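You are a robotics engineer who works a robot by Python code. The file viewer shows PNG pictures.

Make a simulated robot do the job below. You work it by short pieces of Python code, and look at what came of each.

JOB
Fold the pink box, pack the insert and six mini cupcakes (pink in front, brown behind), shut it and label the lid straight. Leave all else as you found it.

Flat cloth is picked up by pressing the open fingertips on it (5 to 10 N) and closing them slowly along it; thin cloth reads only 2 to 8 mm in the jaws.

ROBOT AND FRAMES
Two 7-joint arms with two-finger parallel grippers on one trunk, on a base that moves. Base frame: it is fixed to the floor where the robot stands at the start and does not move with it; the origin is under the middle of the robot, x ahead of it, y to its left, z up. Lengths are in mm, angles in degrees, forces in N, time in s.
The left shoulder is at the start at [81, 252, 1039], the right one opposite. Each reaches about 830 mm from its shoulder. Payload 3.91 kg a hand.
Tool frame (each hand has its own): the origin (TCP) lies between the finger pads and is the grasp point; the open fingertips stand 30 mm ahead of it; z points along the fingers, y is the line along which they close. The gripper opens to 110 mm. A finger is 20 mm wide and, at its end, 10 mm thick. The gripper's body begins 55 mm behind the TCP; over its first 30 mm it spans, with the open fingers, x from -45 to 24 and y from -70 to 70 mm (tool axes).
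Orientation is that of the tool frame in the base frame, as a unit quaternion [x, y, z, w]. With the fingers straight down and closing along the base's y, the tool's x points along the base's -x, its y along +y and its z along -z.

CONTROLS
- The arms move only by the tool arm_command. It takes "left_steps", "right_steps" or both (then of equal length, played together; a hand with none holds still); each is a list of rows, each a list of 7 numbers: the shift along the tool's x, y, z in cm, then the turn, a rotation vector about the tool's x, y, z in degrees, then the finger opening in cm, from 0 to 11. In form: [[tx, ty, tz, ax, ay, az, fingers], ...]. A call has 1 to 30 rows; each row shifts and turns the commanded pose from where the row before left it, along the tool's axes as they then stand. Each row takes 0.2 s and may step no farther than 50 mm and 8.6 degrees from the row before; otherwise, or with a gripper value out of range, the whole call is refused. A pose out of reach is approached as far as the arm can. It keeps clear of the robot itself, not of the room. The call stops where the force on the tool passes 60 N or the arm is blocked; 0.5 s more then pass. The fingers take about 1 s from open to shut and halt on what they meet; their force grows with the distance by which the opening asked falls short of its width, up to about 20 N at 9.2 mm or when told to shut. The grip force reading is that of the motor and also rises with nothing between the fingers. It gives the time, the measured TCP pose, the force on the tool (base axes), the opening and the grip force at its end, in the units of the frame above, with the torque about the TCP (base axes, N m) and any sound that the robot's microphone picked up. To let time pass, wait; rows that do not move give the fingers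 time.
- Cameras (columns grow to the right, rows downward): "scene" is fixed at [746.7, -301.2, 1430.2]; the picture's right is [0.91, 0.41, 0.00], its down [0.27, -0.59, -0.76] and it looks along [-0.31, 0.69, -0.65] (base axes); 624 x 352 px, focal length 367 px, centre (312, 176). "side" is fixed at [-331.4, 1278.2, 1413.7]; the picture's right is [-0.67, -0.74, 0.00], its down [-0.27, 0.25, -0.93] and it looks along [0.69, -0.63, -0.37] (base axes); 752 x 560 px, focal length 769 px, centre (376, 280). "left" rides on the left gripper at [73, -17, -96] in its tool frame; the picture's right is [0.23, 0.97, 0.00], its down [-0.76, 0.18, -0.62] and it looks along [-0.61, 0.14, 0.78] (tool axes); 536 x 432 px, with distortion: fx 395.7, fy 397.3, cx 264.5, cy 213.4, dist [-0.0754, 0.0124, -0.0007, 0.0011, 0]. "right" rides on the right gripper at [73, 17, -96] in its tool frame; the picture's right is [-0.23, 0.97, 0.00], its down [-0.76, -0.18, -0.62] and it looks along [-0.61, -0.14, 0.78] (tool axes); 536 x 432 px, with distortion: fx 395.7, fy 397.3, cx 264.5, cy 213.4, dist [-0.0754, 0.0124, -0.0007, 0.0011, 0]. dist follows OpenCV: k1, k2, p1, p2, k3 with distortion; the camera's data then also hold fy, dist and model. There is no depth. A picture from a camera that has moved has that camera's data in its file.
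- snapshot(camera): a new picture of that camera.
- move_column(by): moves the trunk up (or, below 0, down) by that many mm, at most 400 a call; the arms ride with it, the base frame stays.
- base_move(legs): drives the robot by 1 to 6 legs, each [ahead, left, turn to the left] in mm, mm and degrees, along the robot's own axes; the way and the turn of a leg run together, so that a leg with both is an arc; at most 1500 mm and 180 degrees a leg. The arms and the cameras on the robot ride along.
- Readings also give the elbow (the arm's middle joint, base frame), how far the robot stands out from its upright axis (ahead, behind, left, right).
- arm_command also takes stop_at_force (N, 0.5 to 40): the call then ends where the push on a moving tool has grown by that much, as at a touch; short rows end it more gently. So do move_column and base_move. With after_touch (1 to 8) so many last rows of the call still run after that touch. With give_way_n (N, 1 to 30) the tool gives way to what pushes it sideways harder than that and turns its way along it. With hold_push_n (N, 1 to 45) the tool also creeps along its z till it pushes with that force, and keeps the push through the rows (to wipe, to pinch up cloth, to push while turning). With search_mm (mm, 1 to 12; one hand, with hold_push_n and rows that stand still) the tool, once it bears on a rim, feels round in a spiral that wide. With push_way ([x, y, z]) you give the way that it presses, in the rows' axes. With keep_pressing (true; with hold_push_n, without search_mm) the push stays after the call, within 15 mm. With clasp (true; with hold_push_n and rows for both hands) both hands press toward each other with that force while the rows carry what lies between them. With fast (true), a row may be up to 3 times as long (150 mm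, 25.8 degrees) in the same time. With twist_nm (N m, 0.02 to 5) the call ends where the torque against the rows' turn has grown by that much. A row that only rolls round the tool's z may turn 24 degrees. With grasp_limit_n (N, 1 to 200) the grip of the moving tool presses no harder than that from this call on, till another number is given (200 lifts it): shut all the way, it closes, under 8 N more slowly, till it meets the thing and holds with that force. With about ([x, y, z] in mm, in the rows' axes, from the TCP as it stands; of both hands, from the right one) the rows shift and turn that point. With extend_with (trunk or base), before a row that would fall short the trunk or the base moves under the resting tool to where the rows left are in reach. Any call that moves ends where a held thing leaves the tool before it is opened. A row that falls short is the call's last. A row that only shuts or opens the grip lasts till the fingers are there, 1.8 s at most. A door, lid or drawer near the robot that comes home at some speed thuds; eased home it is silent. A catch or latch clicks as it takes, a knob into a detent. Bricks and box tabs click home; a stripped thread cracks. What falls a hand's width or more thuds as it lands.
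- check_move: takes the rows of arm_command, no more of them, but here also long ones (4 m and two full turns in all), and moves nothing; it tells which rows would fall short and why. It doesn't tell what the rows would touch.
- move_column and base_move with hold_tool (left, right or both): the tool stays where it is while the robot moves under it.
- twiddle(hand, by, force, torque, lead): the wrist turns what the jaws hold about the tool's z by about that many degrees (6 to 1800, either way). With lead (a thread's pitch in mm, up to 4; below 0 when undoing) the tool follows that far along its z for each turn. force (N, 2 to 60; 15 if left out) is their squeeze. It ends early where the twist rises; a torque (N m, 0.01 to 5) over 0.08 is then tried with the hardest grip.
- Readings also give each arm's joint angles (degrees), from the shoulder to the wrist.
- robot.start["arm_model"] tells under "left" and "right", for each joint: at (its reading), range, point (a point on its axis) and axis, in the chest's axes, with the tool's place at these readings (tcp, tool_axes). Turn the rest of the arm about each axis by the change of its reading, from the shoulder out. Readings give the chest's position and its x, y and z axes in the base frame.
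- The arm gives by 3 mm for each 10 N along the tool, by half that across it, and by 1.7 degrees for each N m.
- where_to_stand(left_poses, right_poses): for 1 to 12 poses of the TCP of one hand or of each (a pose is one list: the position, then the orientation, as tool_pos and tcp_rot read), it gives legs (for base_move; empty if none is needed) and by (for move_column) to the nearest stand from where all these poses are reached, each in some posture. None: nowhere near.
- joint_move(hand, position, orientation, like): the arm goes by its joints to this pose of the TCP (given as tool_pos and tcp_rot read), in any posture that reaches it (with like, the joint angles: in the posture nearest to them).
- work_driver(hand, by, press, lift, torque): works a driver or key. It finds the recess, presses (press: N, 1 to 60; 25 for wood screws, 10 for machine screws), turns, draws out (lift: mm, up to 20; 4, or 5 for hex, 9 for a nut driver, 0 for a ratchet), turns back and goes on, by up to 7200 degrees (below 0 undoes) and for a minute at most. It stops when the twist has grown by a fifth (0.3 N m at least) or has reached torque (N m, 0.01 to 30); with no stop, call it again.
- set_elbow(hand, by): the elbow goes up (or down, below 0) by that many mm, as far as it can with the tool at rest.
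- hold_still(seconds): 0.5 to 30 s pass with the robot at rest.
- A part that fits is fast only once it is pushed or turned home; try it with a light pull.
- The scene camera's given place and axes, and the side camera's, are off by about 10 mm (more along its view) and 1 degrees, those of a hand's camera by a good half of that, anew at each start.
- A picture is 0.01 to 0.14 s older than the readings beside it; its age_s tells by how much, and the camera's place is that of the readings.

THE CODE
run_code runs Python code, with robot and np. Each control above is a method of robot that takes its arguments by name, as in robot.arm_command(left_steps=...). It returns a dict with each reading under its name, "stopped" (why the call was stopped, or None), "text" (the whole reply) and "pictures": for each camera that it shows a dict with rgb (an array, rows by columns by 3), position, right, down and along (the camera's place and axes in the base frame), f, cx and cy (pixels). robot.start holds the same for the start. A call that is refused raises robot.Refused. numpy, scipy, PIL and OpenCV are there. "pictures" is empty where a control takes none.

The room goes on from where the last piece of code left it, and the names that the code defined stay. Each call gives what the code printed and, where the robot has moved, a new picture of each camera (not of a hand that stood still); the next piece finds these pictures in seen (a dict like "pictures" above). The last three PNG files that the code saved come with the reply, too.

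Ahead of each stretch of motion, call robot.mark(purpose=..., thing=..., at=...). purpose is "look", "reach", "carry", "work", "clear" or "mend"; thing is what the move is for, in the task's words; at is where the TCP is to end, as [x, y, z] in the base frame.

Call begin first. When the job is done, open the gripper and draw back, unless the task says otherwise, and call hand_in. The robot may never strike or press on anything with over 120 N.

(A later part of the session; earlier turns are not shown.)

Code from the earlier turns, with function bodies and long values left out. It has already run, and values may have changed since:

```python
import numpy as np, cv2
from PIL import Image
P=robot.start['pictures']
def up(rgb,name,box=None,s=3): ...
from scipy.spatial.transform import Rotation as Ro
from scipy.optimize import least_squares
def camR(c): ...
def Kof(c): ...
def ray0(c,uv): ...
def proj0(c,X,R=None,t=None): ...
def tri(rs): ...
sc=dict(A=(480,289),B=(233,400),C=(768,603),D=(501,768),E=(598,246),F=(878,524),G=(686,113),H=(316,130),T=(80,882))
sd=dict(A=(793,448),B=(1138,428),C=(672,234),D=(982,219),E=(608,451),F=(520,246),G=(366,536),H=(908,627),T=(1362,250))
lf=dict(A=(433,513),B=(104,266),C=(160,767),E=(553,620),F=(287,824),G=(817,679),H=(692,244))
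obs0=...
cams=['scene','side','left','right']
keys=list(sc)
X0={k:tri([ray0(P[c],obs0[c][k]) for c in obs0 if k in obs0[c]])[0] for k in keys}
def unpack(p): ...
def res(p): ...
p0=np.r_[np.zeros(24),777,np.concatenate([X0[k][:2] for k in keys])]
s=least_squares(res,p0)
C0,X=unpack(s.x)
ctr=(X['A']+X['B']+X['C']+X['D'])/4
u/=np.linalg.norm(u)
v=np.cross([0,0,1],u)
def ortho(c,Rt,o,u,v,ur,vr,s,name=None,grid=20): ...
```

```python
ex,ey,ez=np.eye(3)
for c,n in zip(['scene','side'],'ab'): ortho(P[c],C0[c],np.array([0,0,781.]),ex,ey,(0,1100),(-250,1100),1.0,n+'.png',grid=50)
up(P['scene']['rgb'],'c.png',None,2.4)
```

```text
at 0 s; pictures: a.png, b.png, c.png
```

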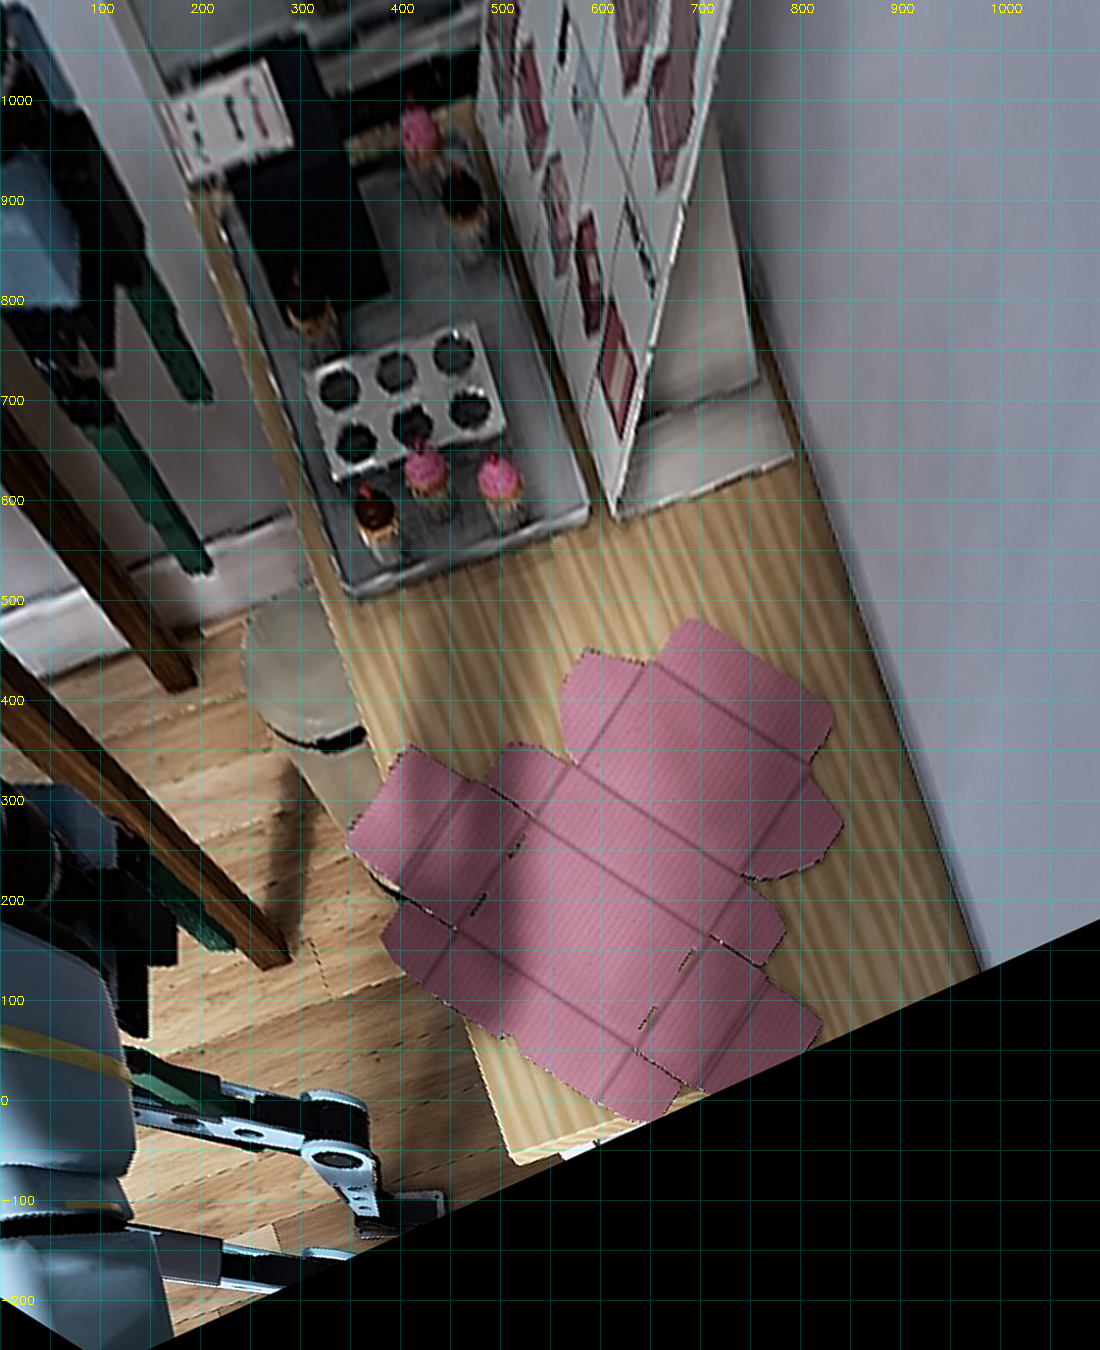

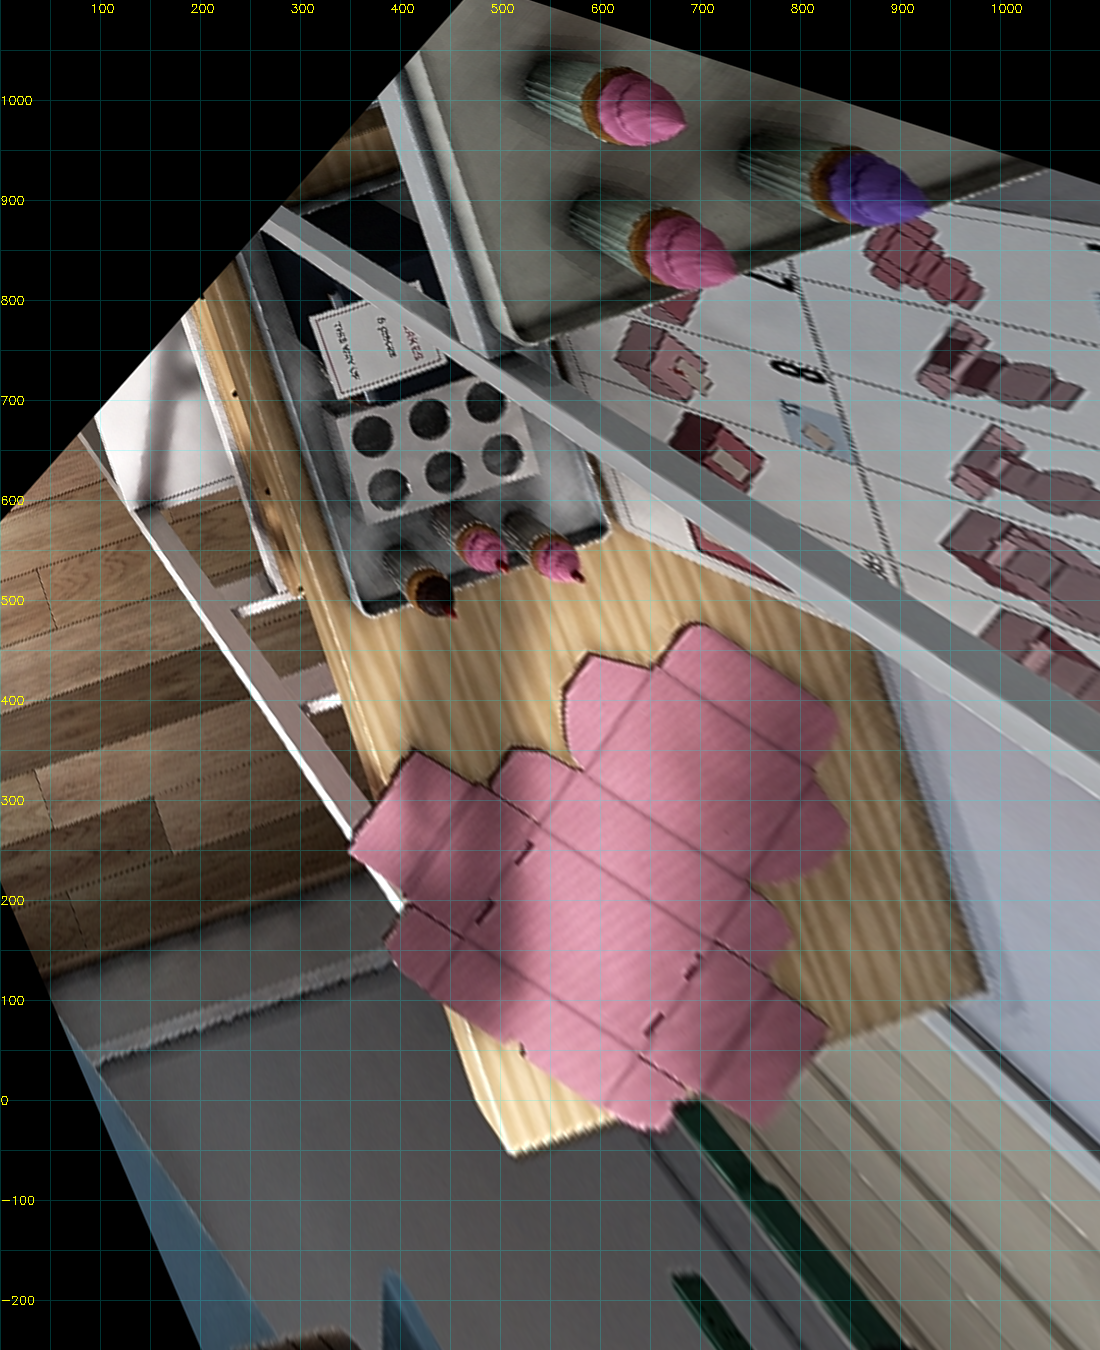

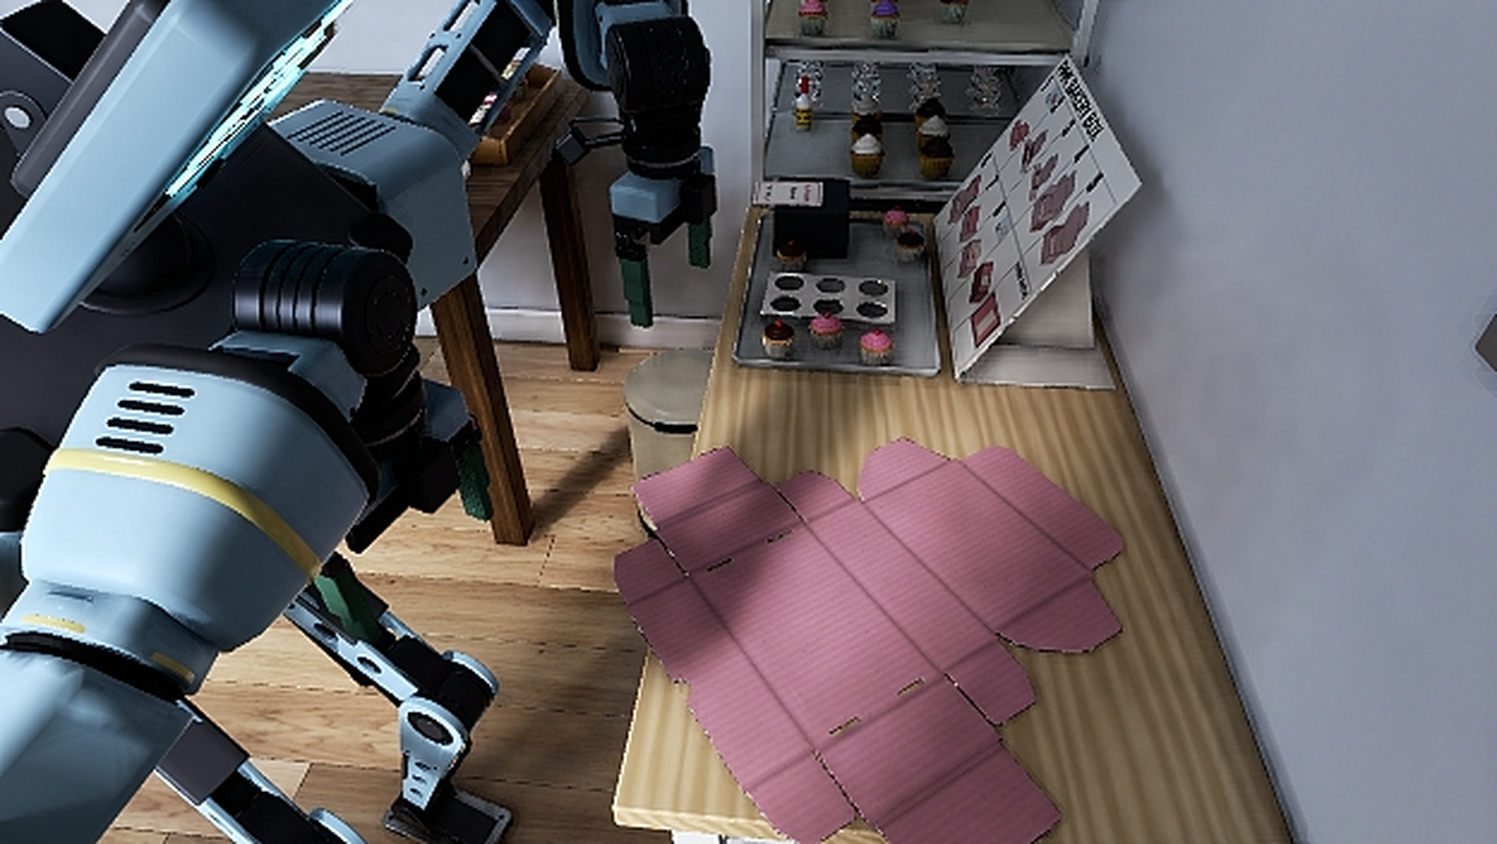

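```python
def rayC(c,Rt,uv):
    p=cv2.undistortPoints(np.array([[uv]],float),Kof(c),np.array(c.get('dist',np.zeros(5)),float))[0,0]
    d=Rt[0]@np.array([p[0],p[1],1]); return Rt[1],d/np.linalg.norm(d)
def onz(r,z): return r[0]+r[1]*(z-r[0][2])/r[1][2]
T0=np.array([509.3,-54.5,0]); ta=np.array([np.cos(np.radians(18.3)),np.sin(np.radians(18.3)),0]); tb=np.cross(ez,ta)
def tab(X): return np.array([(X-T0)@ta,(X-T0)@tb,X[2]])
for n,uv in dict(toe=(212,338),toe2=(205,351),heel=(162,345),tleg=(212,226),bin=(280,225)).items():
    X_=onz(rayC(P['scene'],C0['scene'],uv),0); print(n,X_,tab(X_))
for n,uv in dict(wall1=(560,368),wall2=(700,400)).items():
    X_=onz(rayC(P['side'],C0['side'],uv),0); print(n,X_,tab(X_))
for n,uv in dict(leg=(280,22),wallf=(240,212),wallf2=(135,266)).items():
    X_=onz(rayC(P['right'],C0['right'],uv),0); print(n,X_,tab(X_))
for uv in [(735,495),(690,535)]:
    r=rayC(P['side'],C0['side'],uv)
    for y in (-120,120): print(uv,r[0]+r[1]*(y-r[0][1])/r[1][1])
for uv in [(180,300),(120,255),(195,285)]:
    r=rayC(P['scene'],C0['scene'],uv)
    for y in (120,): print(uv,r[0]+r[1]*(y-r[0][1])/r[1][1])
up(P['side']['rgb'],'a.png',(440,0,752,560),2.4)
up(P['scene']['rgb'],'b.png',(0,150,300,352),4)
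up(P['scene']['rgb'],'c.png',(220,0,330,150),8)
```

```text
toe [ 77.4 169.1   0. ] [-339.9  348.     0. ]
toe2 [ 83.7 115.4   0. ] [-350.7  294.9    0. ]
heel [-85.6  64.6   0. ] [-527.4  299.8    0. ]
tleg [-285.7  663.9    0. ] [-529.2  931.7    0. ]
bin [ 37.2 816.9   0. ] [-174.6  975.5    0. ]
wall1 [ 1134.  -1046.2     0. ] [  281.8 -1137.7     0. ]
wall2 [  656.9 -1225.2     0. ] [ -227.5 -1157.9     0. ]
leg [544.  -20.5   0. ] [43.7 21.3  0. ]
wallf [1125.4 -281.4    0. ] [ 513.7 -408.8    0. ]
wallf2 [1297.2 -762.5    0. ] [ 525.7 -919.6    0. ]
(735, 495) [ 116.5 -120.   453.2]
(735, 495) [ 39.3 120.  618.7]
(690, 535) [ 186.7 -120.   309.5]
(690, 535) [ 97.4 120.  499.8]
(180, 300) [ 57.2 120.  336.6]
(120, 255) [-153.7  120.   464.2]
(195, 285) [157.9 120.  486. ]
at 0 s; pictures: a.png, b.png, c.png
```

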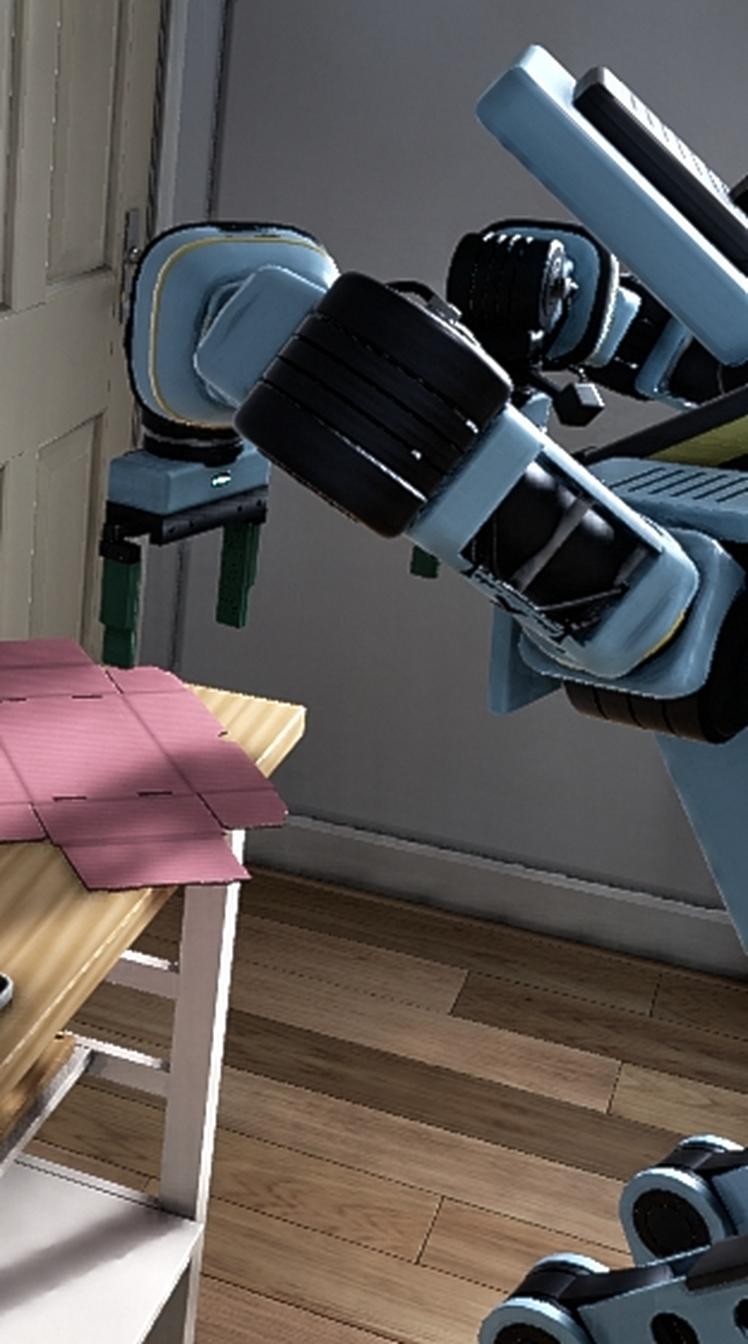

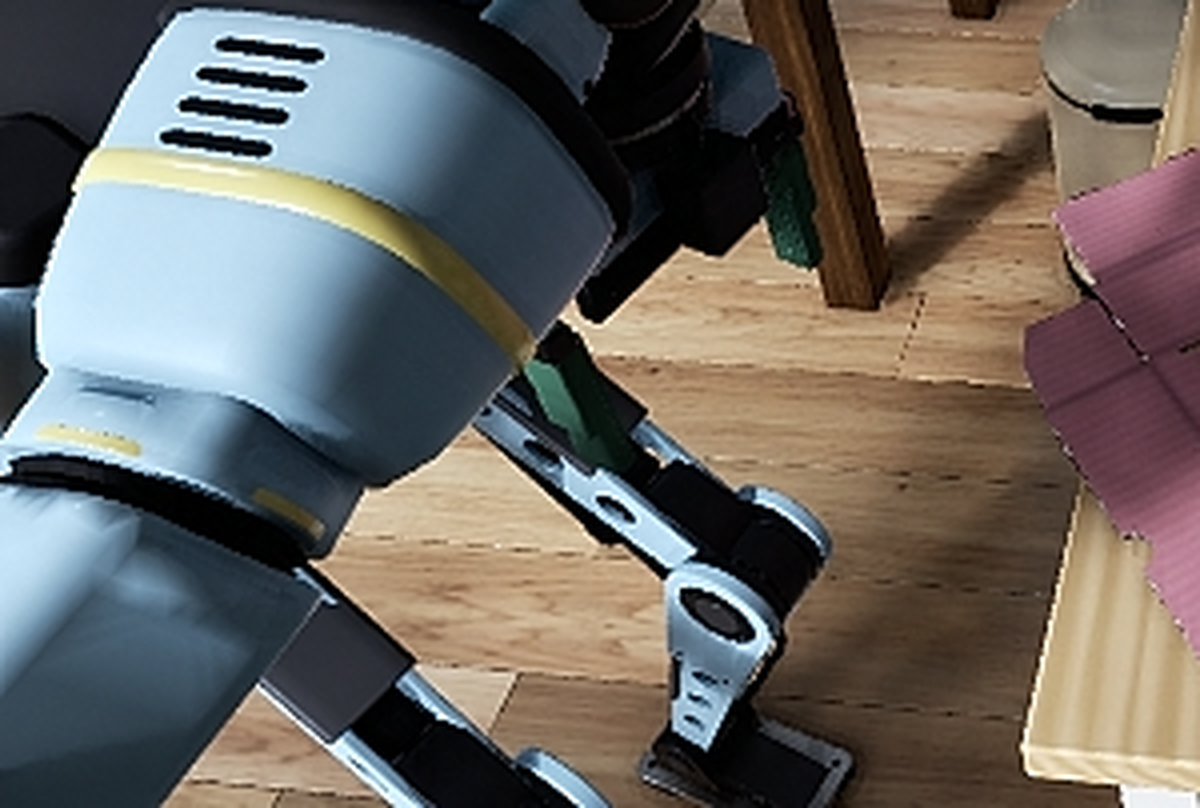

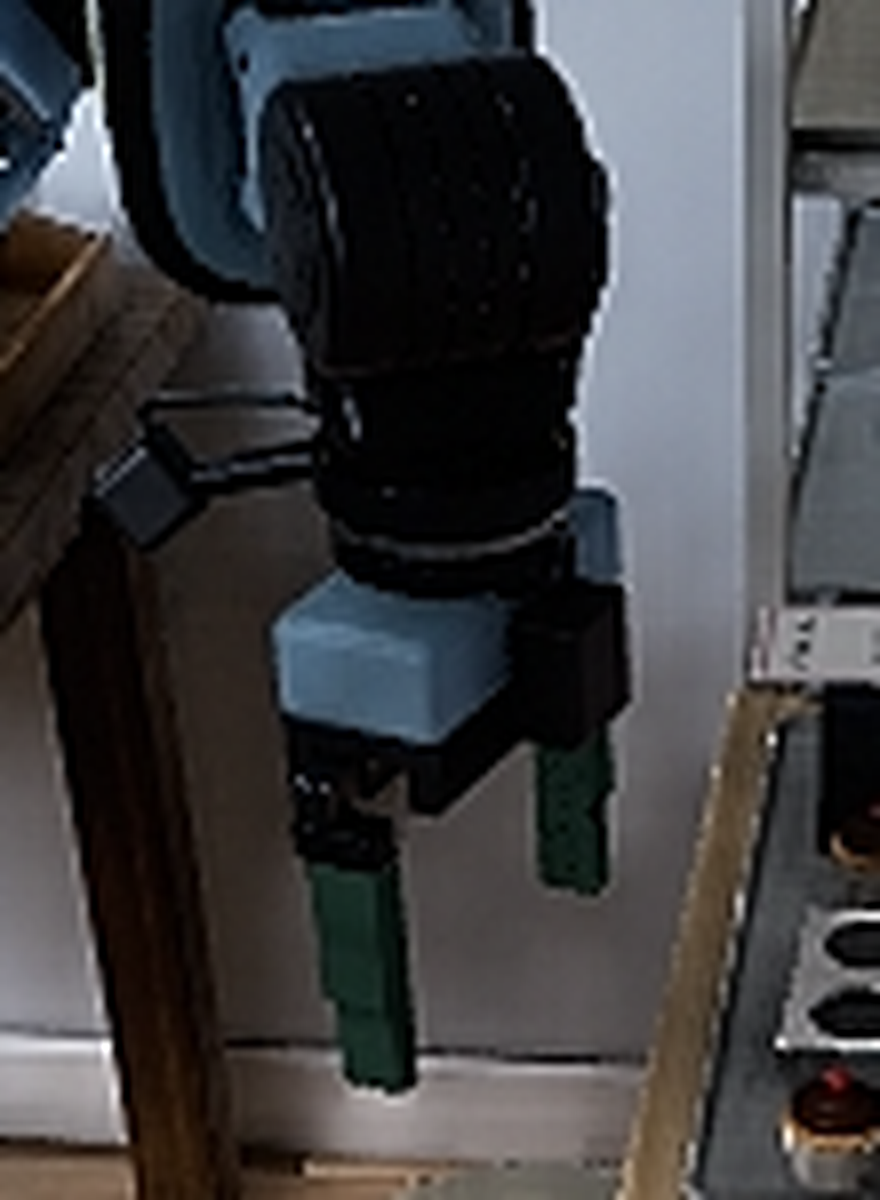

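```python
def toolT(r,h): return np.array(r[h+'_tool_pos'],float),Ro.from_quat(r[h+'_tcp_rot']).as_matrix()
for h,n in (('left','a'),('right','b')):
    p,R=toolT(robot.start,h); c=P[h]
    print(h,R.T@(c['position']-p),(R.T@camR(c)).T.round(3).tolist())
    ims=[ortho(c,(camR(c),c['position']),p+R[:,0]*10,R[:,1],R[:,2],ur,(-50,45),10,None,grid=5) for ur in ((-85,-35),(35,85))]
    Image.fromarray(np.hstack(ims)).save(n+'.png')
up(P['left']['rgb'],'c.png',(370,160,500,290),8)
```

```text
left [ 70.6 -16.5 -95.4] [[0.227, 0.974, -0.0], [-0.762, 0.178, -0.623], [-0.607, 0.142, 0.782]]
right [ 72.6  17.4 -96.7] [[-0.226, 0.974, 0.001], [-0.762, -0.176, -0.624], [-0.607, -0.141, 0.782]]
at 0 s; pictures: a.png, b.png, c.png
```

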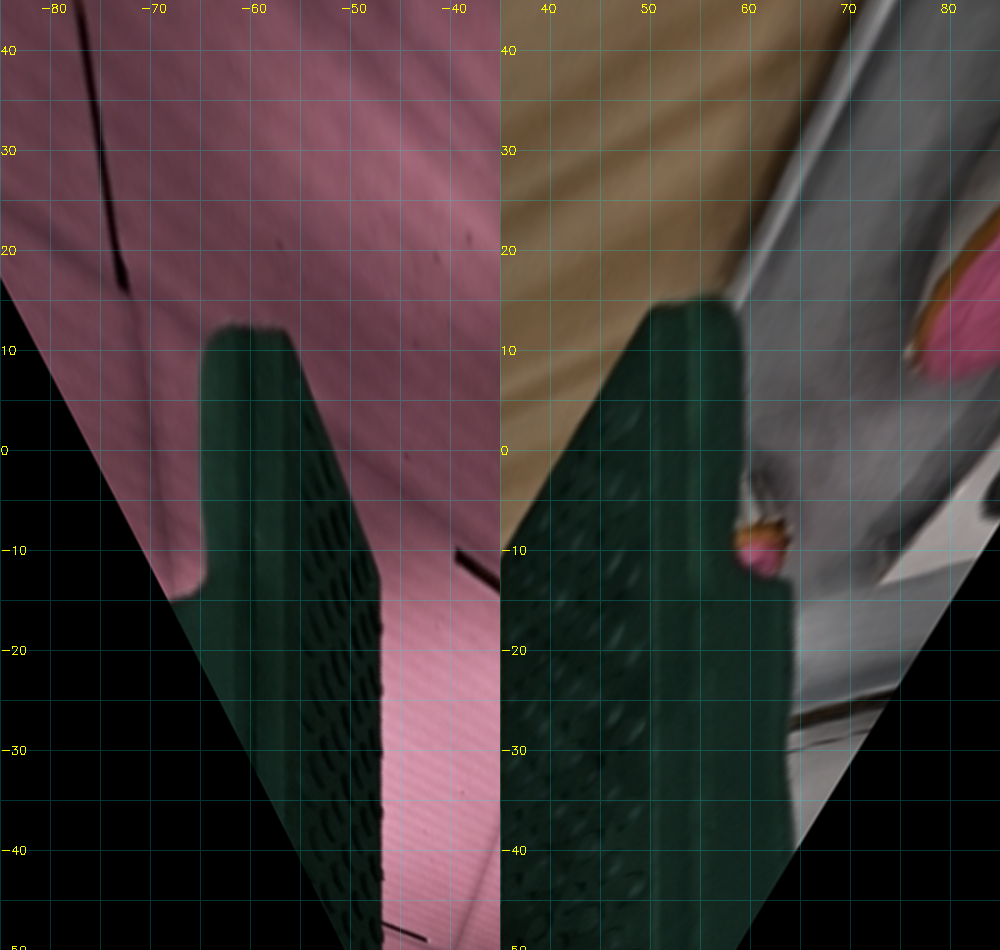

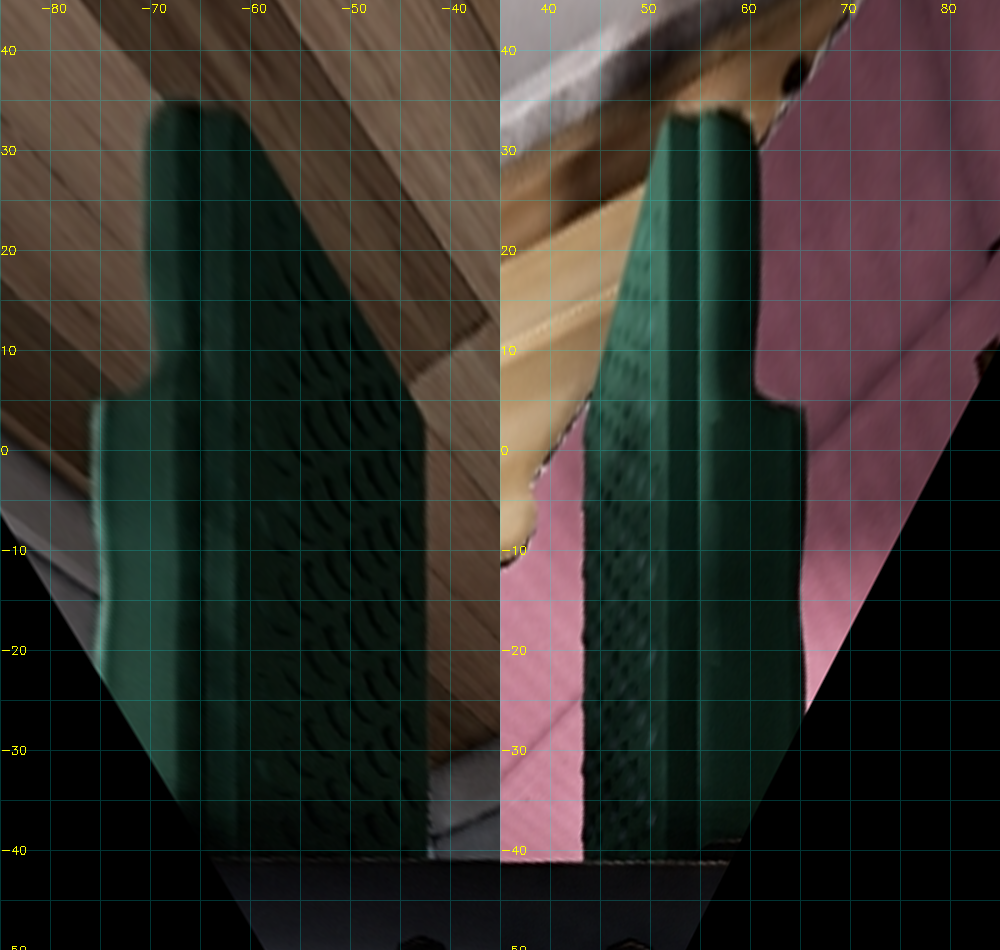

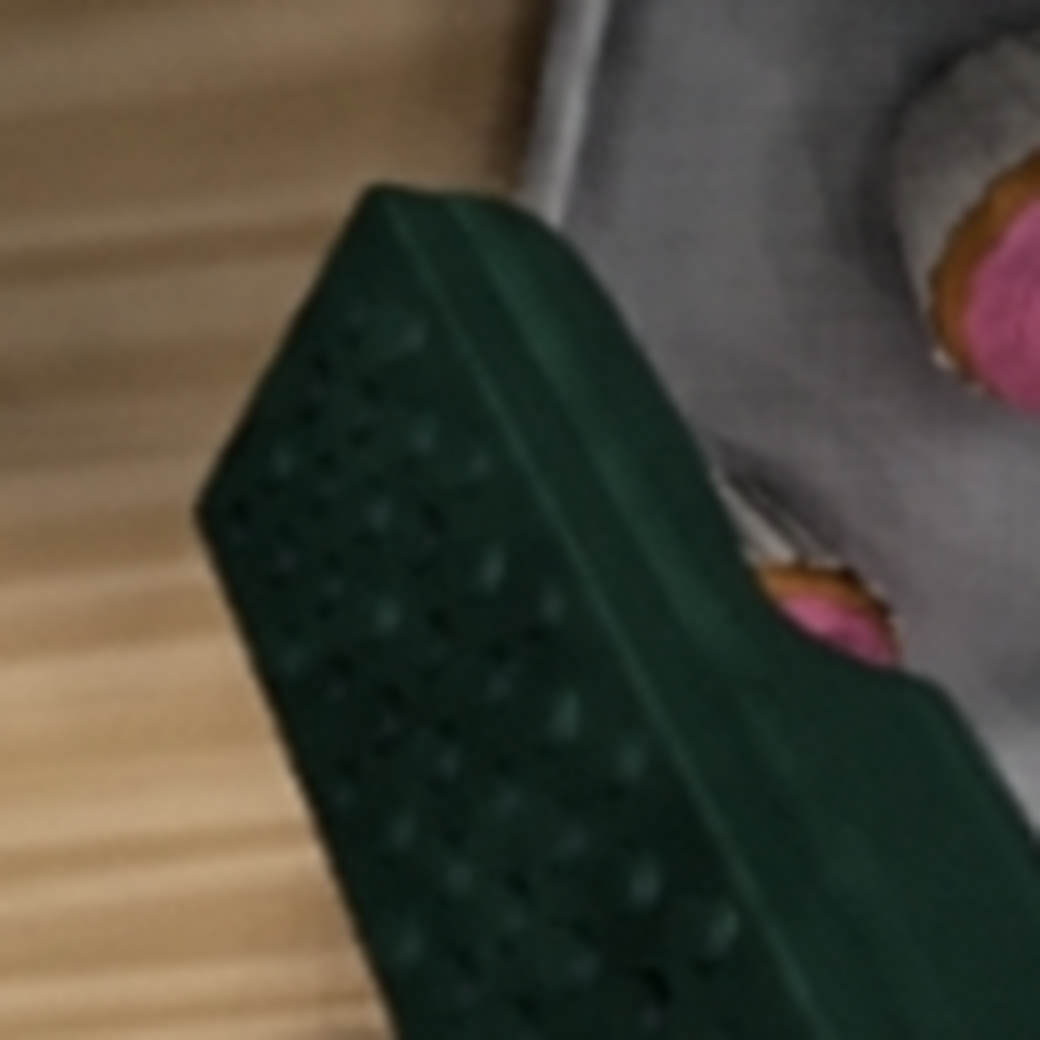

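```python
def zoom(rgb,box,s,gam=1.0,step=10,off=0.5):
    x0,y0,x1,y1=box
    im=(255*(rgb/255.)**gam).astype(np.uint8)
    im=np.array(Image.fromarray(im).crop(box).resize((int((x1-x0)*s),int((y1-y0)*s)),Image.BICUBIC)).copy()
    for a in range(-(-x0//step)*step,x1,step):
        X_=int((a-x0+off)*s); cv2.line(im,(X_,0),(X_,6),(255,255,0),1); cv2.putText(im,str(a),(X_-10,18),0,.35,(255,255,0),1)
        for b in range(-(-y0//step)*step,y1,step): cv2.circle(im,(X_,int((b-y0+off)*s)),1,(0,255,255),-1)
    for b in range(-(-y0//step)*step,y1,step):
        Y_=int((b-y0+off)*s); cv2.putText(im,str(b),(0,Y_+4),0,.35,(255,255,0),1)
    return im
def save(im,n): Image.fromarray(im).save(n)
save(np.hstack([zoom(P['left']['rgb'],(0,100,110,340),5,.5),zoom(P['left']['rgb'],(385,170,536,410),5,.5)]),'a.png')
save(np.hstack([zoom(P['right']['rgb'],(0,140,140,340),5,.5),zoom(P['right']['rgb'],(390,80,536,280),5,.5)]),'b.png')
```

```text
at 0 s; pictures: a.png, b.png
```

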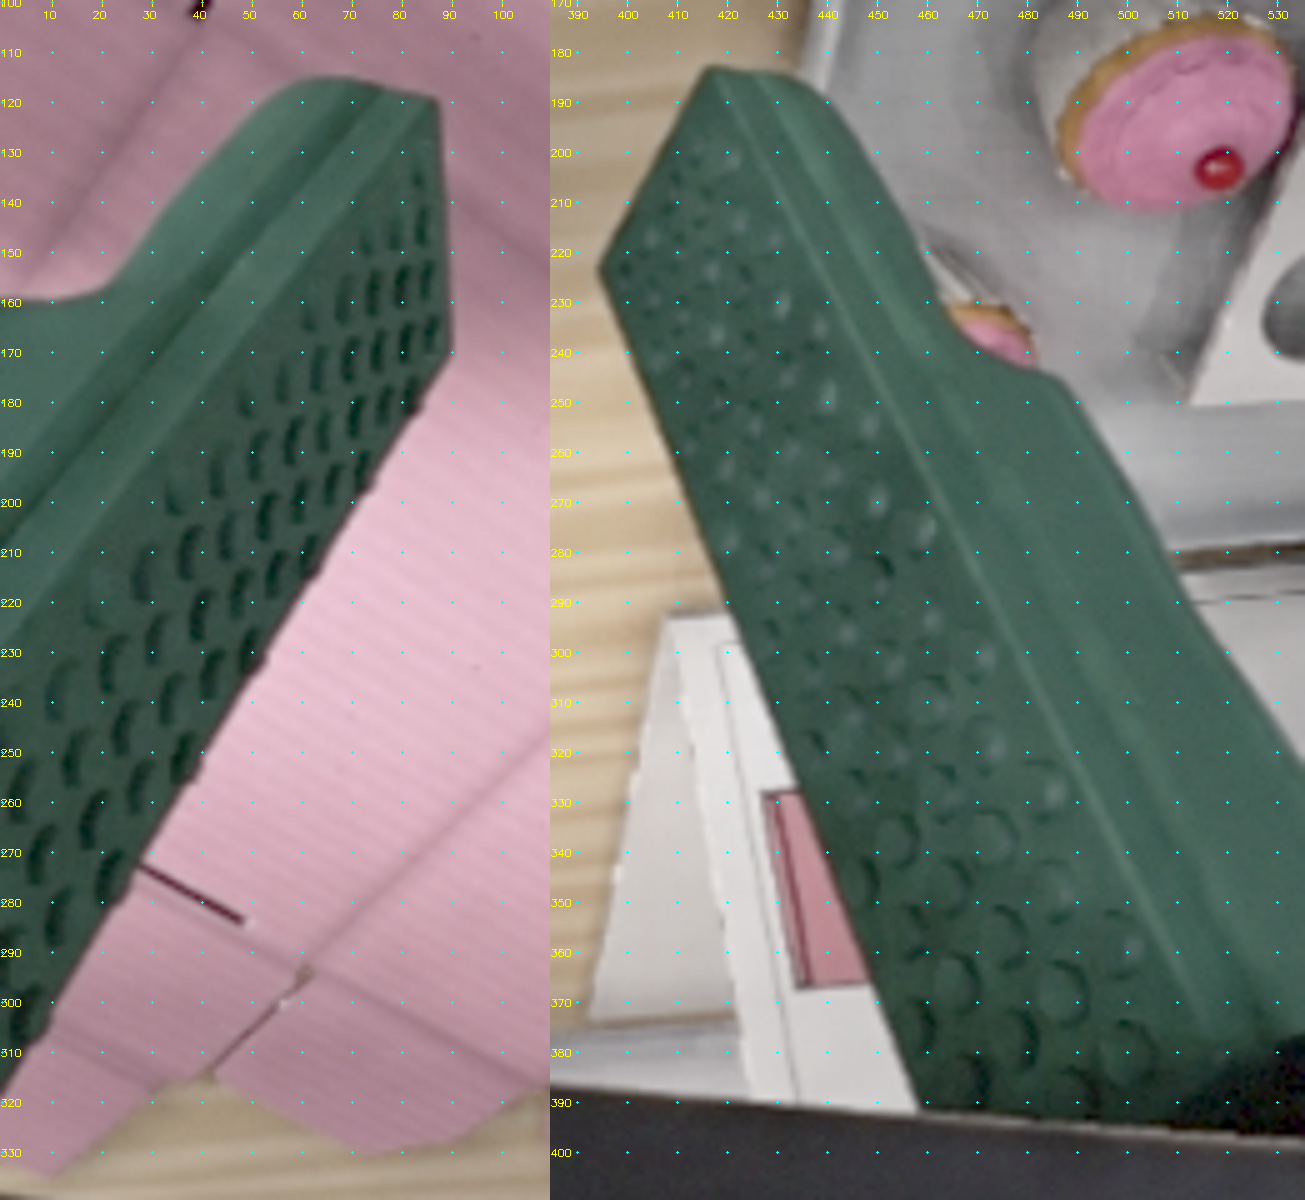

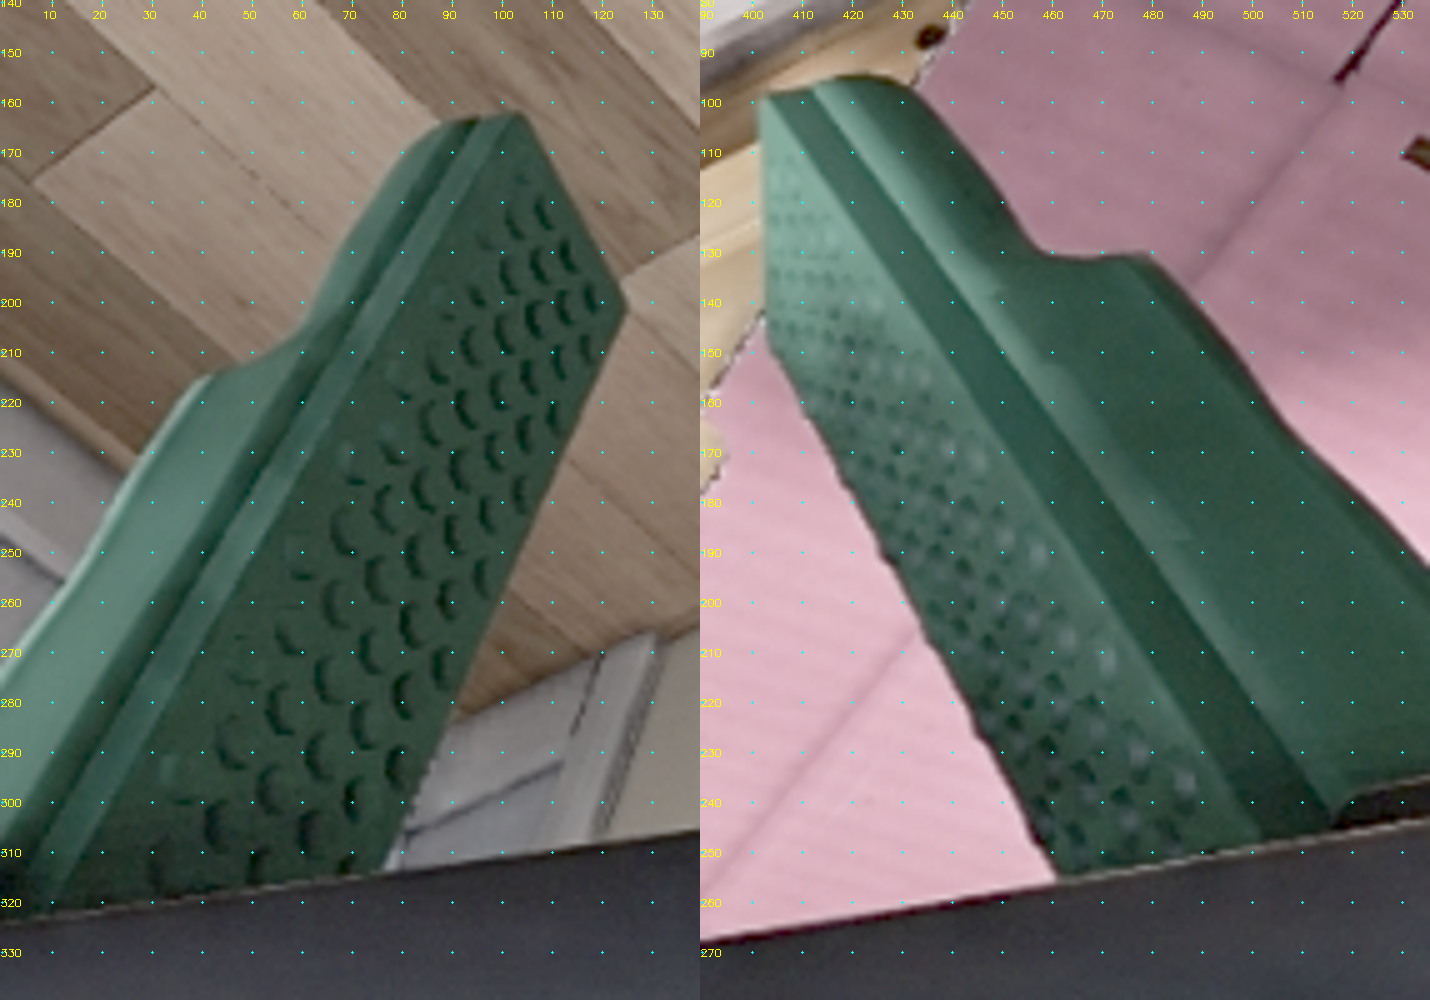

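```python
NOM={'left':(np.array([73,-17,-96.]),None),'right':(np.array([73,17,-96.]),None)}
for h in NOM:
    p,R=toolT(robot.start,h); NOM[h]=(NOM[h][0],R.T@camR(P[h]))
fin={'left':dict(pts=[((1,-1),(87.3,119)),((-1,-1),(90.3,170.5)),((1,1),(415.5,182.5)),((-1,1),(394,223.5))],
     lines=[((-1,-1),(0,318.5)),((-1,-1),(27.5,271)),((1,-1),(0,229)),((-1,1),(458.5,391.5)),((1,1),(516,375))],body=[(385,386.5),(536,397.5),(0,333)]),
     'right':dict(pts=[((1,-1),(104,161.5)),((-1,-1),(125.3,201)),((1,1),(401.3,98.5)),((-1,1),(402.5,147.5))],
     lines=[((-1,-1),(77,313.5)),((1,-1),(12,320)),((-1,1),(461,256)),((1,1),(502,247))],body=[(0,324.5),(140,305),(390,268),(536,242.5)])}
def linedist(c,Rt,uv,p0,d):
    o,r=rayC(c,Rt,uv); n=np.cross(r,d); n/=np.linalg.norm(n)
    q,_=tri([(o,r),(np.array(p0,float),np.array(d,float))])
    return (o-p0)@n/np.linalg.norm(q-o)*396
def mount(h,q): return Ro.from_rotvec(np.radians(q[:3])).as_matrix()@NOM[h][1],NOM[h][0]+q[3:6]
def finres(h,q,g):
    hw,hy,tz,xb,zb=g; Rt=mount(h,q); r=[]; c=P[h]
    for (sx,sy),uv in fin[h]['pts']: r+=list((proj0(c,[sx*hw,sy*hy,tz],*Rt)[0]-uv)/0.7)
    for (sx,sy),uv in fin[h]['lines']: r.append(linedist(c,Rt,uv,np.array([sx*hw,sy*hy,0]),ez)/1.0)
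    for uv in fin[h]['body']: r.append(linedist(c,Rt,uv,np.array([xb,0,zb]),ey)/1.0)
    return r
def res1(p):
    r=finres('left',p[:6],p[12:])+finres('right',p[6:12],p[12:])
    r+=list(p[0:3]/.6)+list(p[3:6]/6)+list(p[6:9]/.6)+list(p[9:12]/6)+list((p[12:]-[10,55,30,24,-55])/[1,.3,.5,5,5])
    return np.array(r)
s=least_squares(res1,np.r_[np.zeros(12),10,55,30,24,-55]); print(s.x.round(2).tolist(),s.cost); print(s.fun.round(1))
print(np.sqrt(np.diag(np.linalg.inv(s.jac.T@s.jac))).round(2).tolist())
```

```text
[0.04, 0.27, 0.68, -0.94, 4.49, 12.81, -0.14, -0.22, -0.2, -1.54, 4.13, -1.66, 9.59, 55.08, 29.91, 21.39, -53.49] 10.213143769398178
[ 0.7 -0.1  0.3 -0.3  0.7 -0.3 -0.8  0.9  1.   0.1 -0.2  0.5  0.   1.8 -0.  -1.8 -0.2 -0.   0.3  0.1  0.3  0.3 -0.1 -0.2  0.5 -0.1 -0.4  0.4 -0.1 -0.3  0.7
 -0.3  0.1  0.4  1.1 -0.2  0.7  2.1 -0.2 -0.4 -0.3 -0.3  0.7 -0.3 -0.4  0.3 -0.2 -0.5  0.3]
[0.16, 0.22, 0.19, 0.53, 0.59, 0.88, 0.17, 0.23, 0.18, 0.6, 0.6, 0.98, 0.1, 0.29, 0.49, 1.92, 1.5]
at 0 s; pictures: none, as the robot has not moved
```

```python
pm=s.x.copy()
def handpose(h,q,p,R):
    Rm,tm=mount(h,q); return R@Rm,p+R@tm
def unpack2(p):
    C={c:(Ro.from_rotvec(np.radians(p[6*i:6*i+3])).as_matrix()@camR(P[c]),np.array(P[c]['position'])+p[6*i+3:6*i+6]) for i,c in enumerate(cams[:2])}
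    for i,h in enumerate(['left','right']):
        tp,R=toolT(robot.start,h); C[h]=handpose(h,p[12+6*i:18+6*i],tp+p[29+3*i:32+3*i],R)
    z=p[35]; X={k:np.array([p[36+2*i],p[37+2*i],z-(3 if k=='T' else 0)]) for i,k in enumerate(keys)}
    return C,X
def res2(p):
    C,X=unpack2(p); r=list(res1(p[12:29]))+list(p[29:35]/1.2)
    for i in range(2): r+=list(p[6*i:6*i+3]/.7)+list(p[6*i+3:6*i+6]/9)
    for c in cams:
        for k,uv in obs0[c].items(): r+=list((proj0(P[c],X[k],*C[c])[0]-uv)/0.7)
    return np.array(r)
s=least_squares(res2,np.r_[np.zeros(12),pm,np.zeros(6),780,np.concatenate([X[k][:2] for k in keys])])
C0,X=unpack2(s.x); print(s.x[:36].round(2).tolist(),s.cost,np.sqrt(np.linalg.inv(s.jac.T@s.jac)[35,35]))
MQ={'left':s.x[12:18].copy(),'right':s.x[18:24].copy()}
ctr=(X['A']+X['B']+X['C']+X['D'])/4
u=(X['C']+X['D']-X['A']-X['B']); u/=np.linalg.norm(u); v=np.cross([0,0,1],u)
print(ctr,np.degrees(np.arctan2(u[1],u[0])))
for k in X: print(k,X[k],np.array([(X[k]-ctr)@u,(X[k]-ctr)@v]))
ortho(P['left'],C0['left'],ctr,u,v,(-260,-60),(-100,150),5,'a.png',grid=10)
def pose(p,R): return list(map(float,p))+list(map(float,Ro.from_matrix(R).as_quat()))
Bm=np.array([u,v,ez]).T
down=Bm@np.array([[0,1,0],[-1,0,0],[0,0,-1.]]).T*1
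down=np.array([-v,-u,-ez]).T
print(np.linalg.det(down))
print(robot.where_to_stand(left_poses=[pose(ctr-170*u+100*v+30*ez,down),pose(ctr-100*u-130*v+30*ez,down),pose(ctr+30*ez,down)],right_poses=[pose(ctr+250*u+30*ez,down),pose(ctr+170*u+130*v+30*ez,down),pose(ctr+30*ez,down)]))
```

```text
[0.36, 0.53, 0.07, -4.95, -5.86, 5.55, -0.29, 0.42, 0.1, -2.27, -0.42, -0.79, -0.01, 0.3, 0.64, -1.03, 4.33, 12.84, -0.18, -0.22, -0.28, -1.5, 3.92, -1.66, 9.59, 55.07, 29.92, 21.44, -53.51, 0.64, -0.12, -0.01, -0.52, 0.23, -0.07, 779.38] 16.15209146896076 2.1157426863205058
[583.9 167.  779.4] -33.998577846274074
A [533.8 283.  779.4] [-106.4   68.2]
B [457.7 169.9 779.4] [-106.3  -68.2]
C [710.4 164.2 779.4] [106.4  68.4]
D [633.7  50.9 779.4] [106.2 -68.4]
E [577.8 335.1 779.4] [-99.1 135.9]
F [742.2 223.  779.4] [ 99.9 135. ]
G [587.1 450.4 779.4] [-155.8  236.7]
H [411.4 356.1 779.4] [-248.7   60.3]
T [509.  -53.5 776.4] [  61.2 -224.7]
1.0
{'stopped': None, 'text': 'legs: [[225.0, 75.0, 0.0], [0.0, 0.0, 30.0]]\nby: 100.0', 'legs': [[225.0, 75.0, 0.0], [0.0, 0.0, 30.0]], 'by': 100.0, 'pictures': {}}
at 0 s; pictures: scene, side, a.png
```

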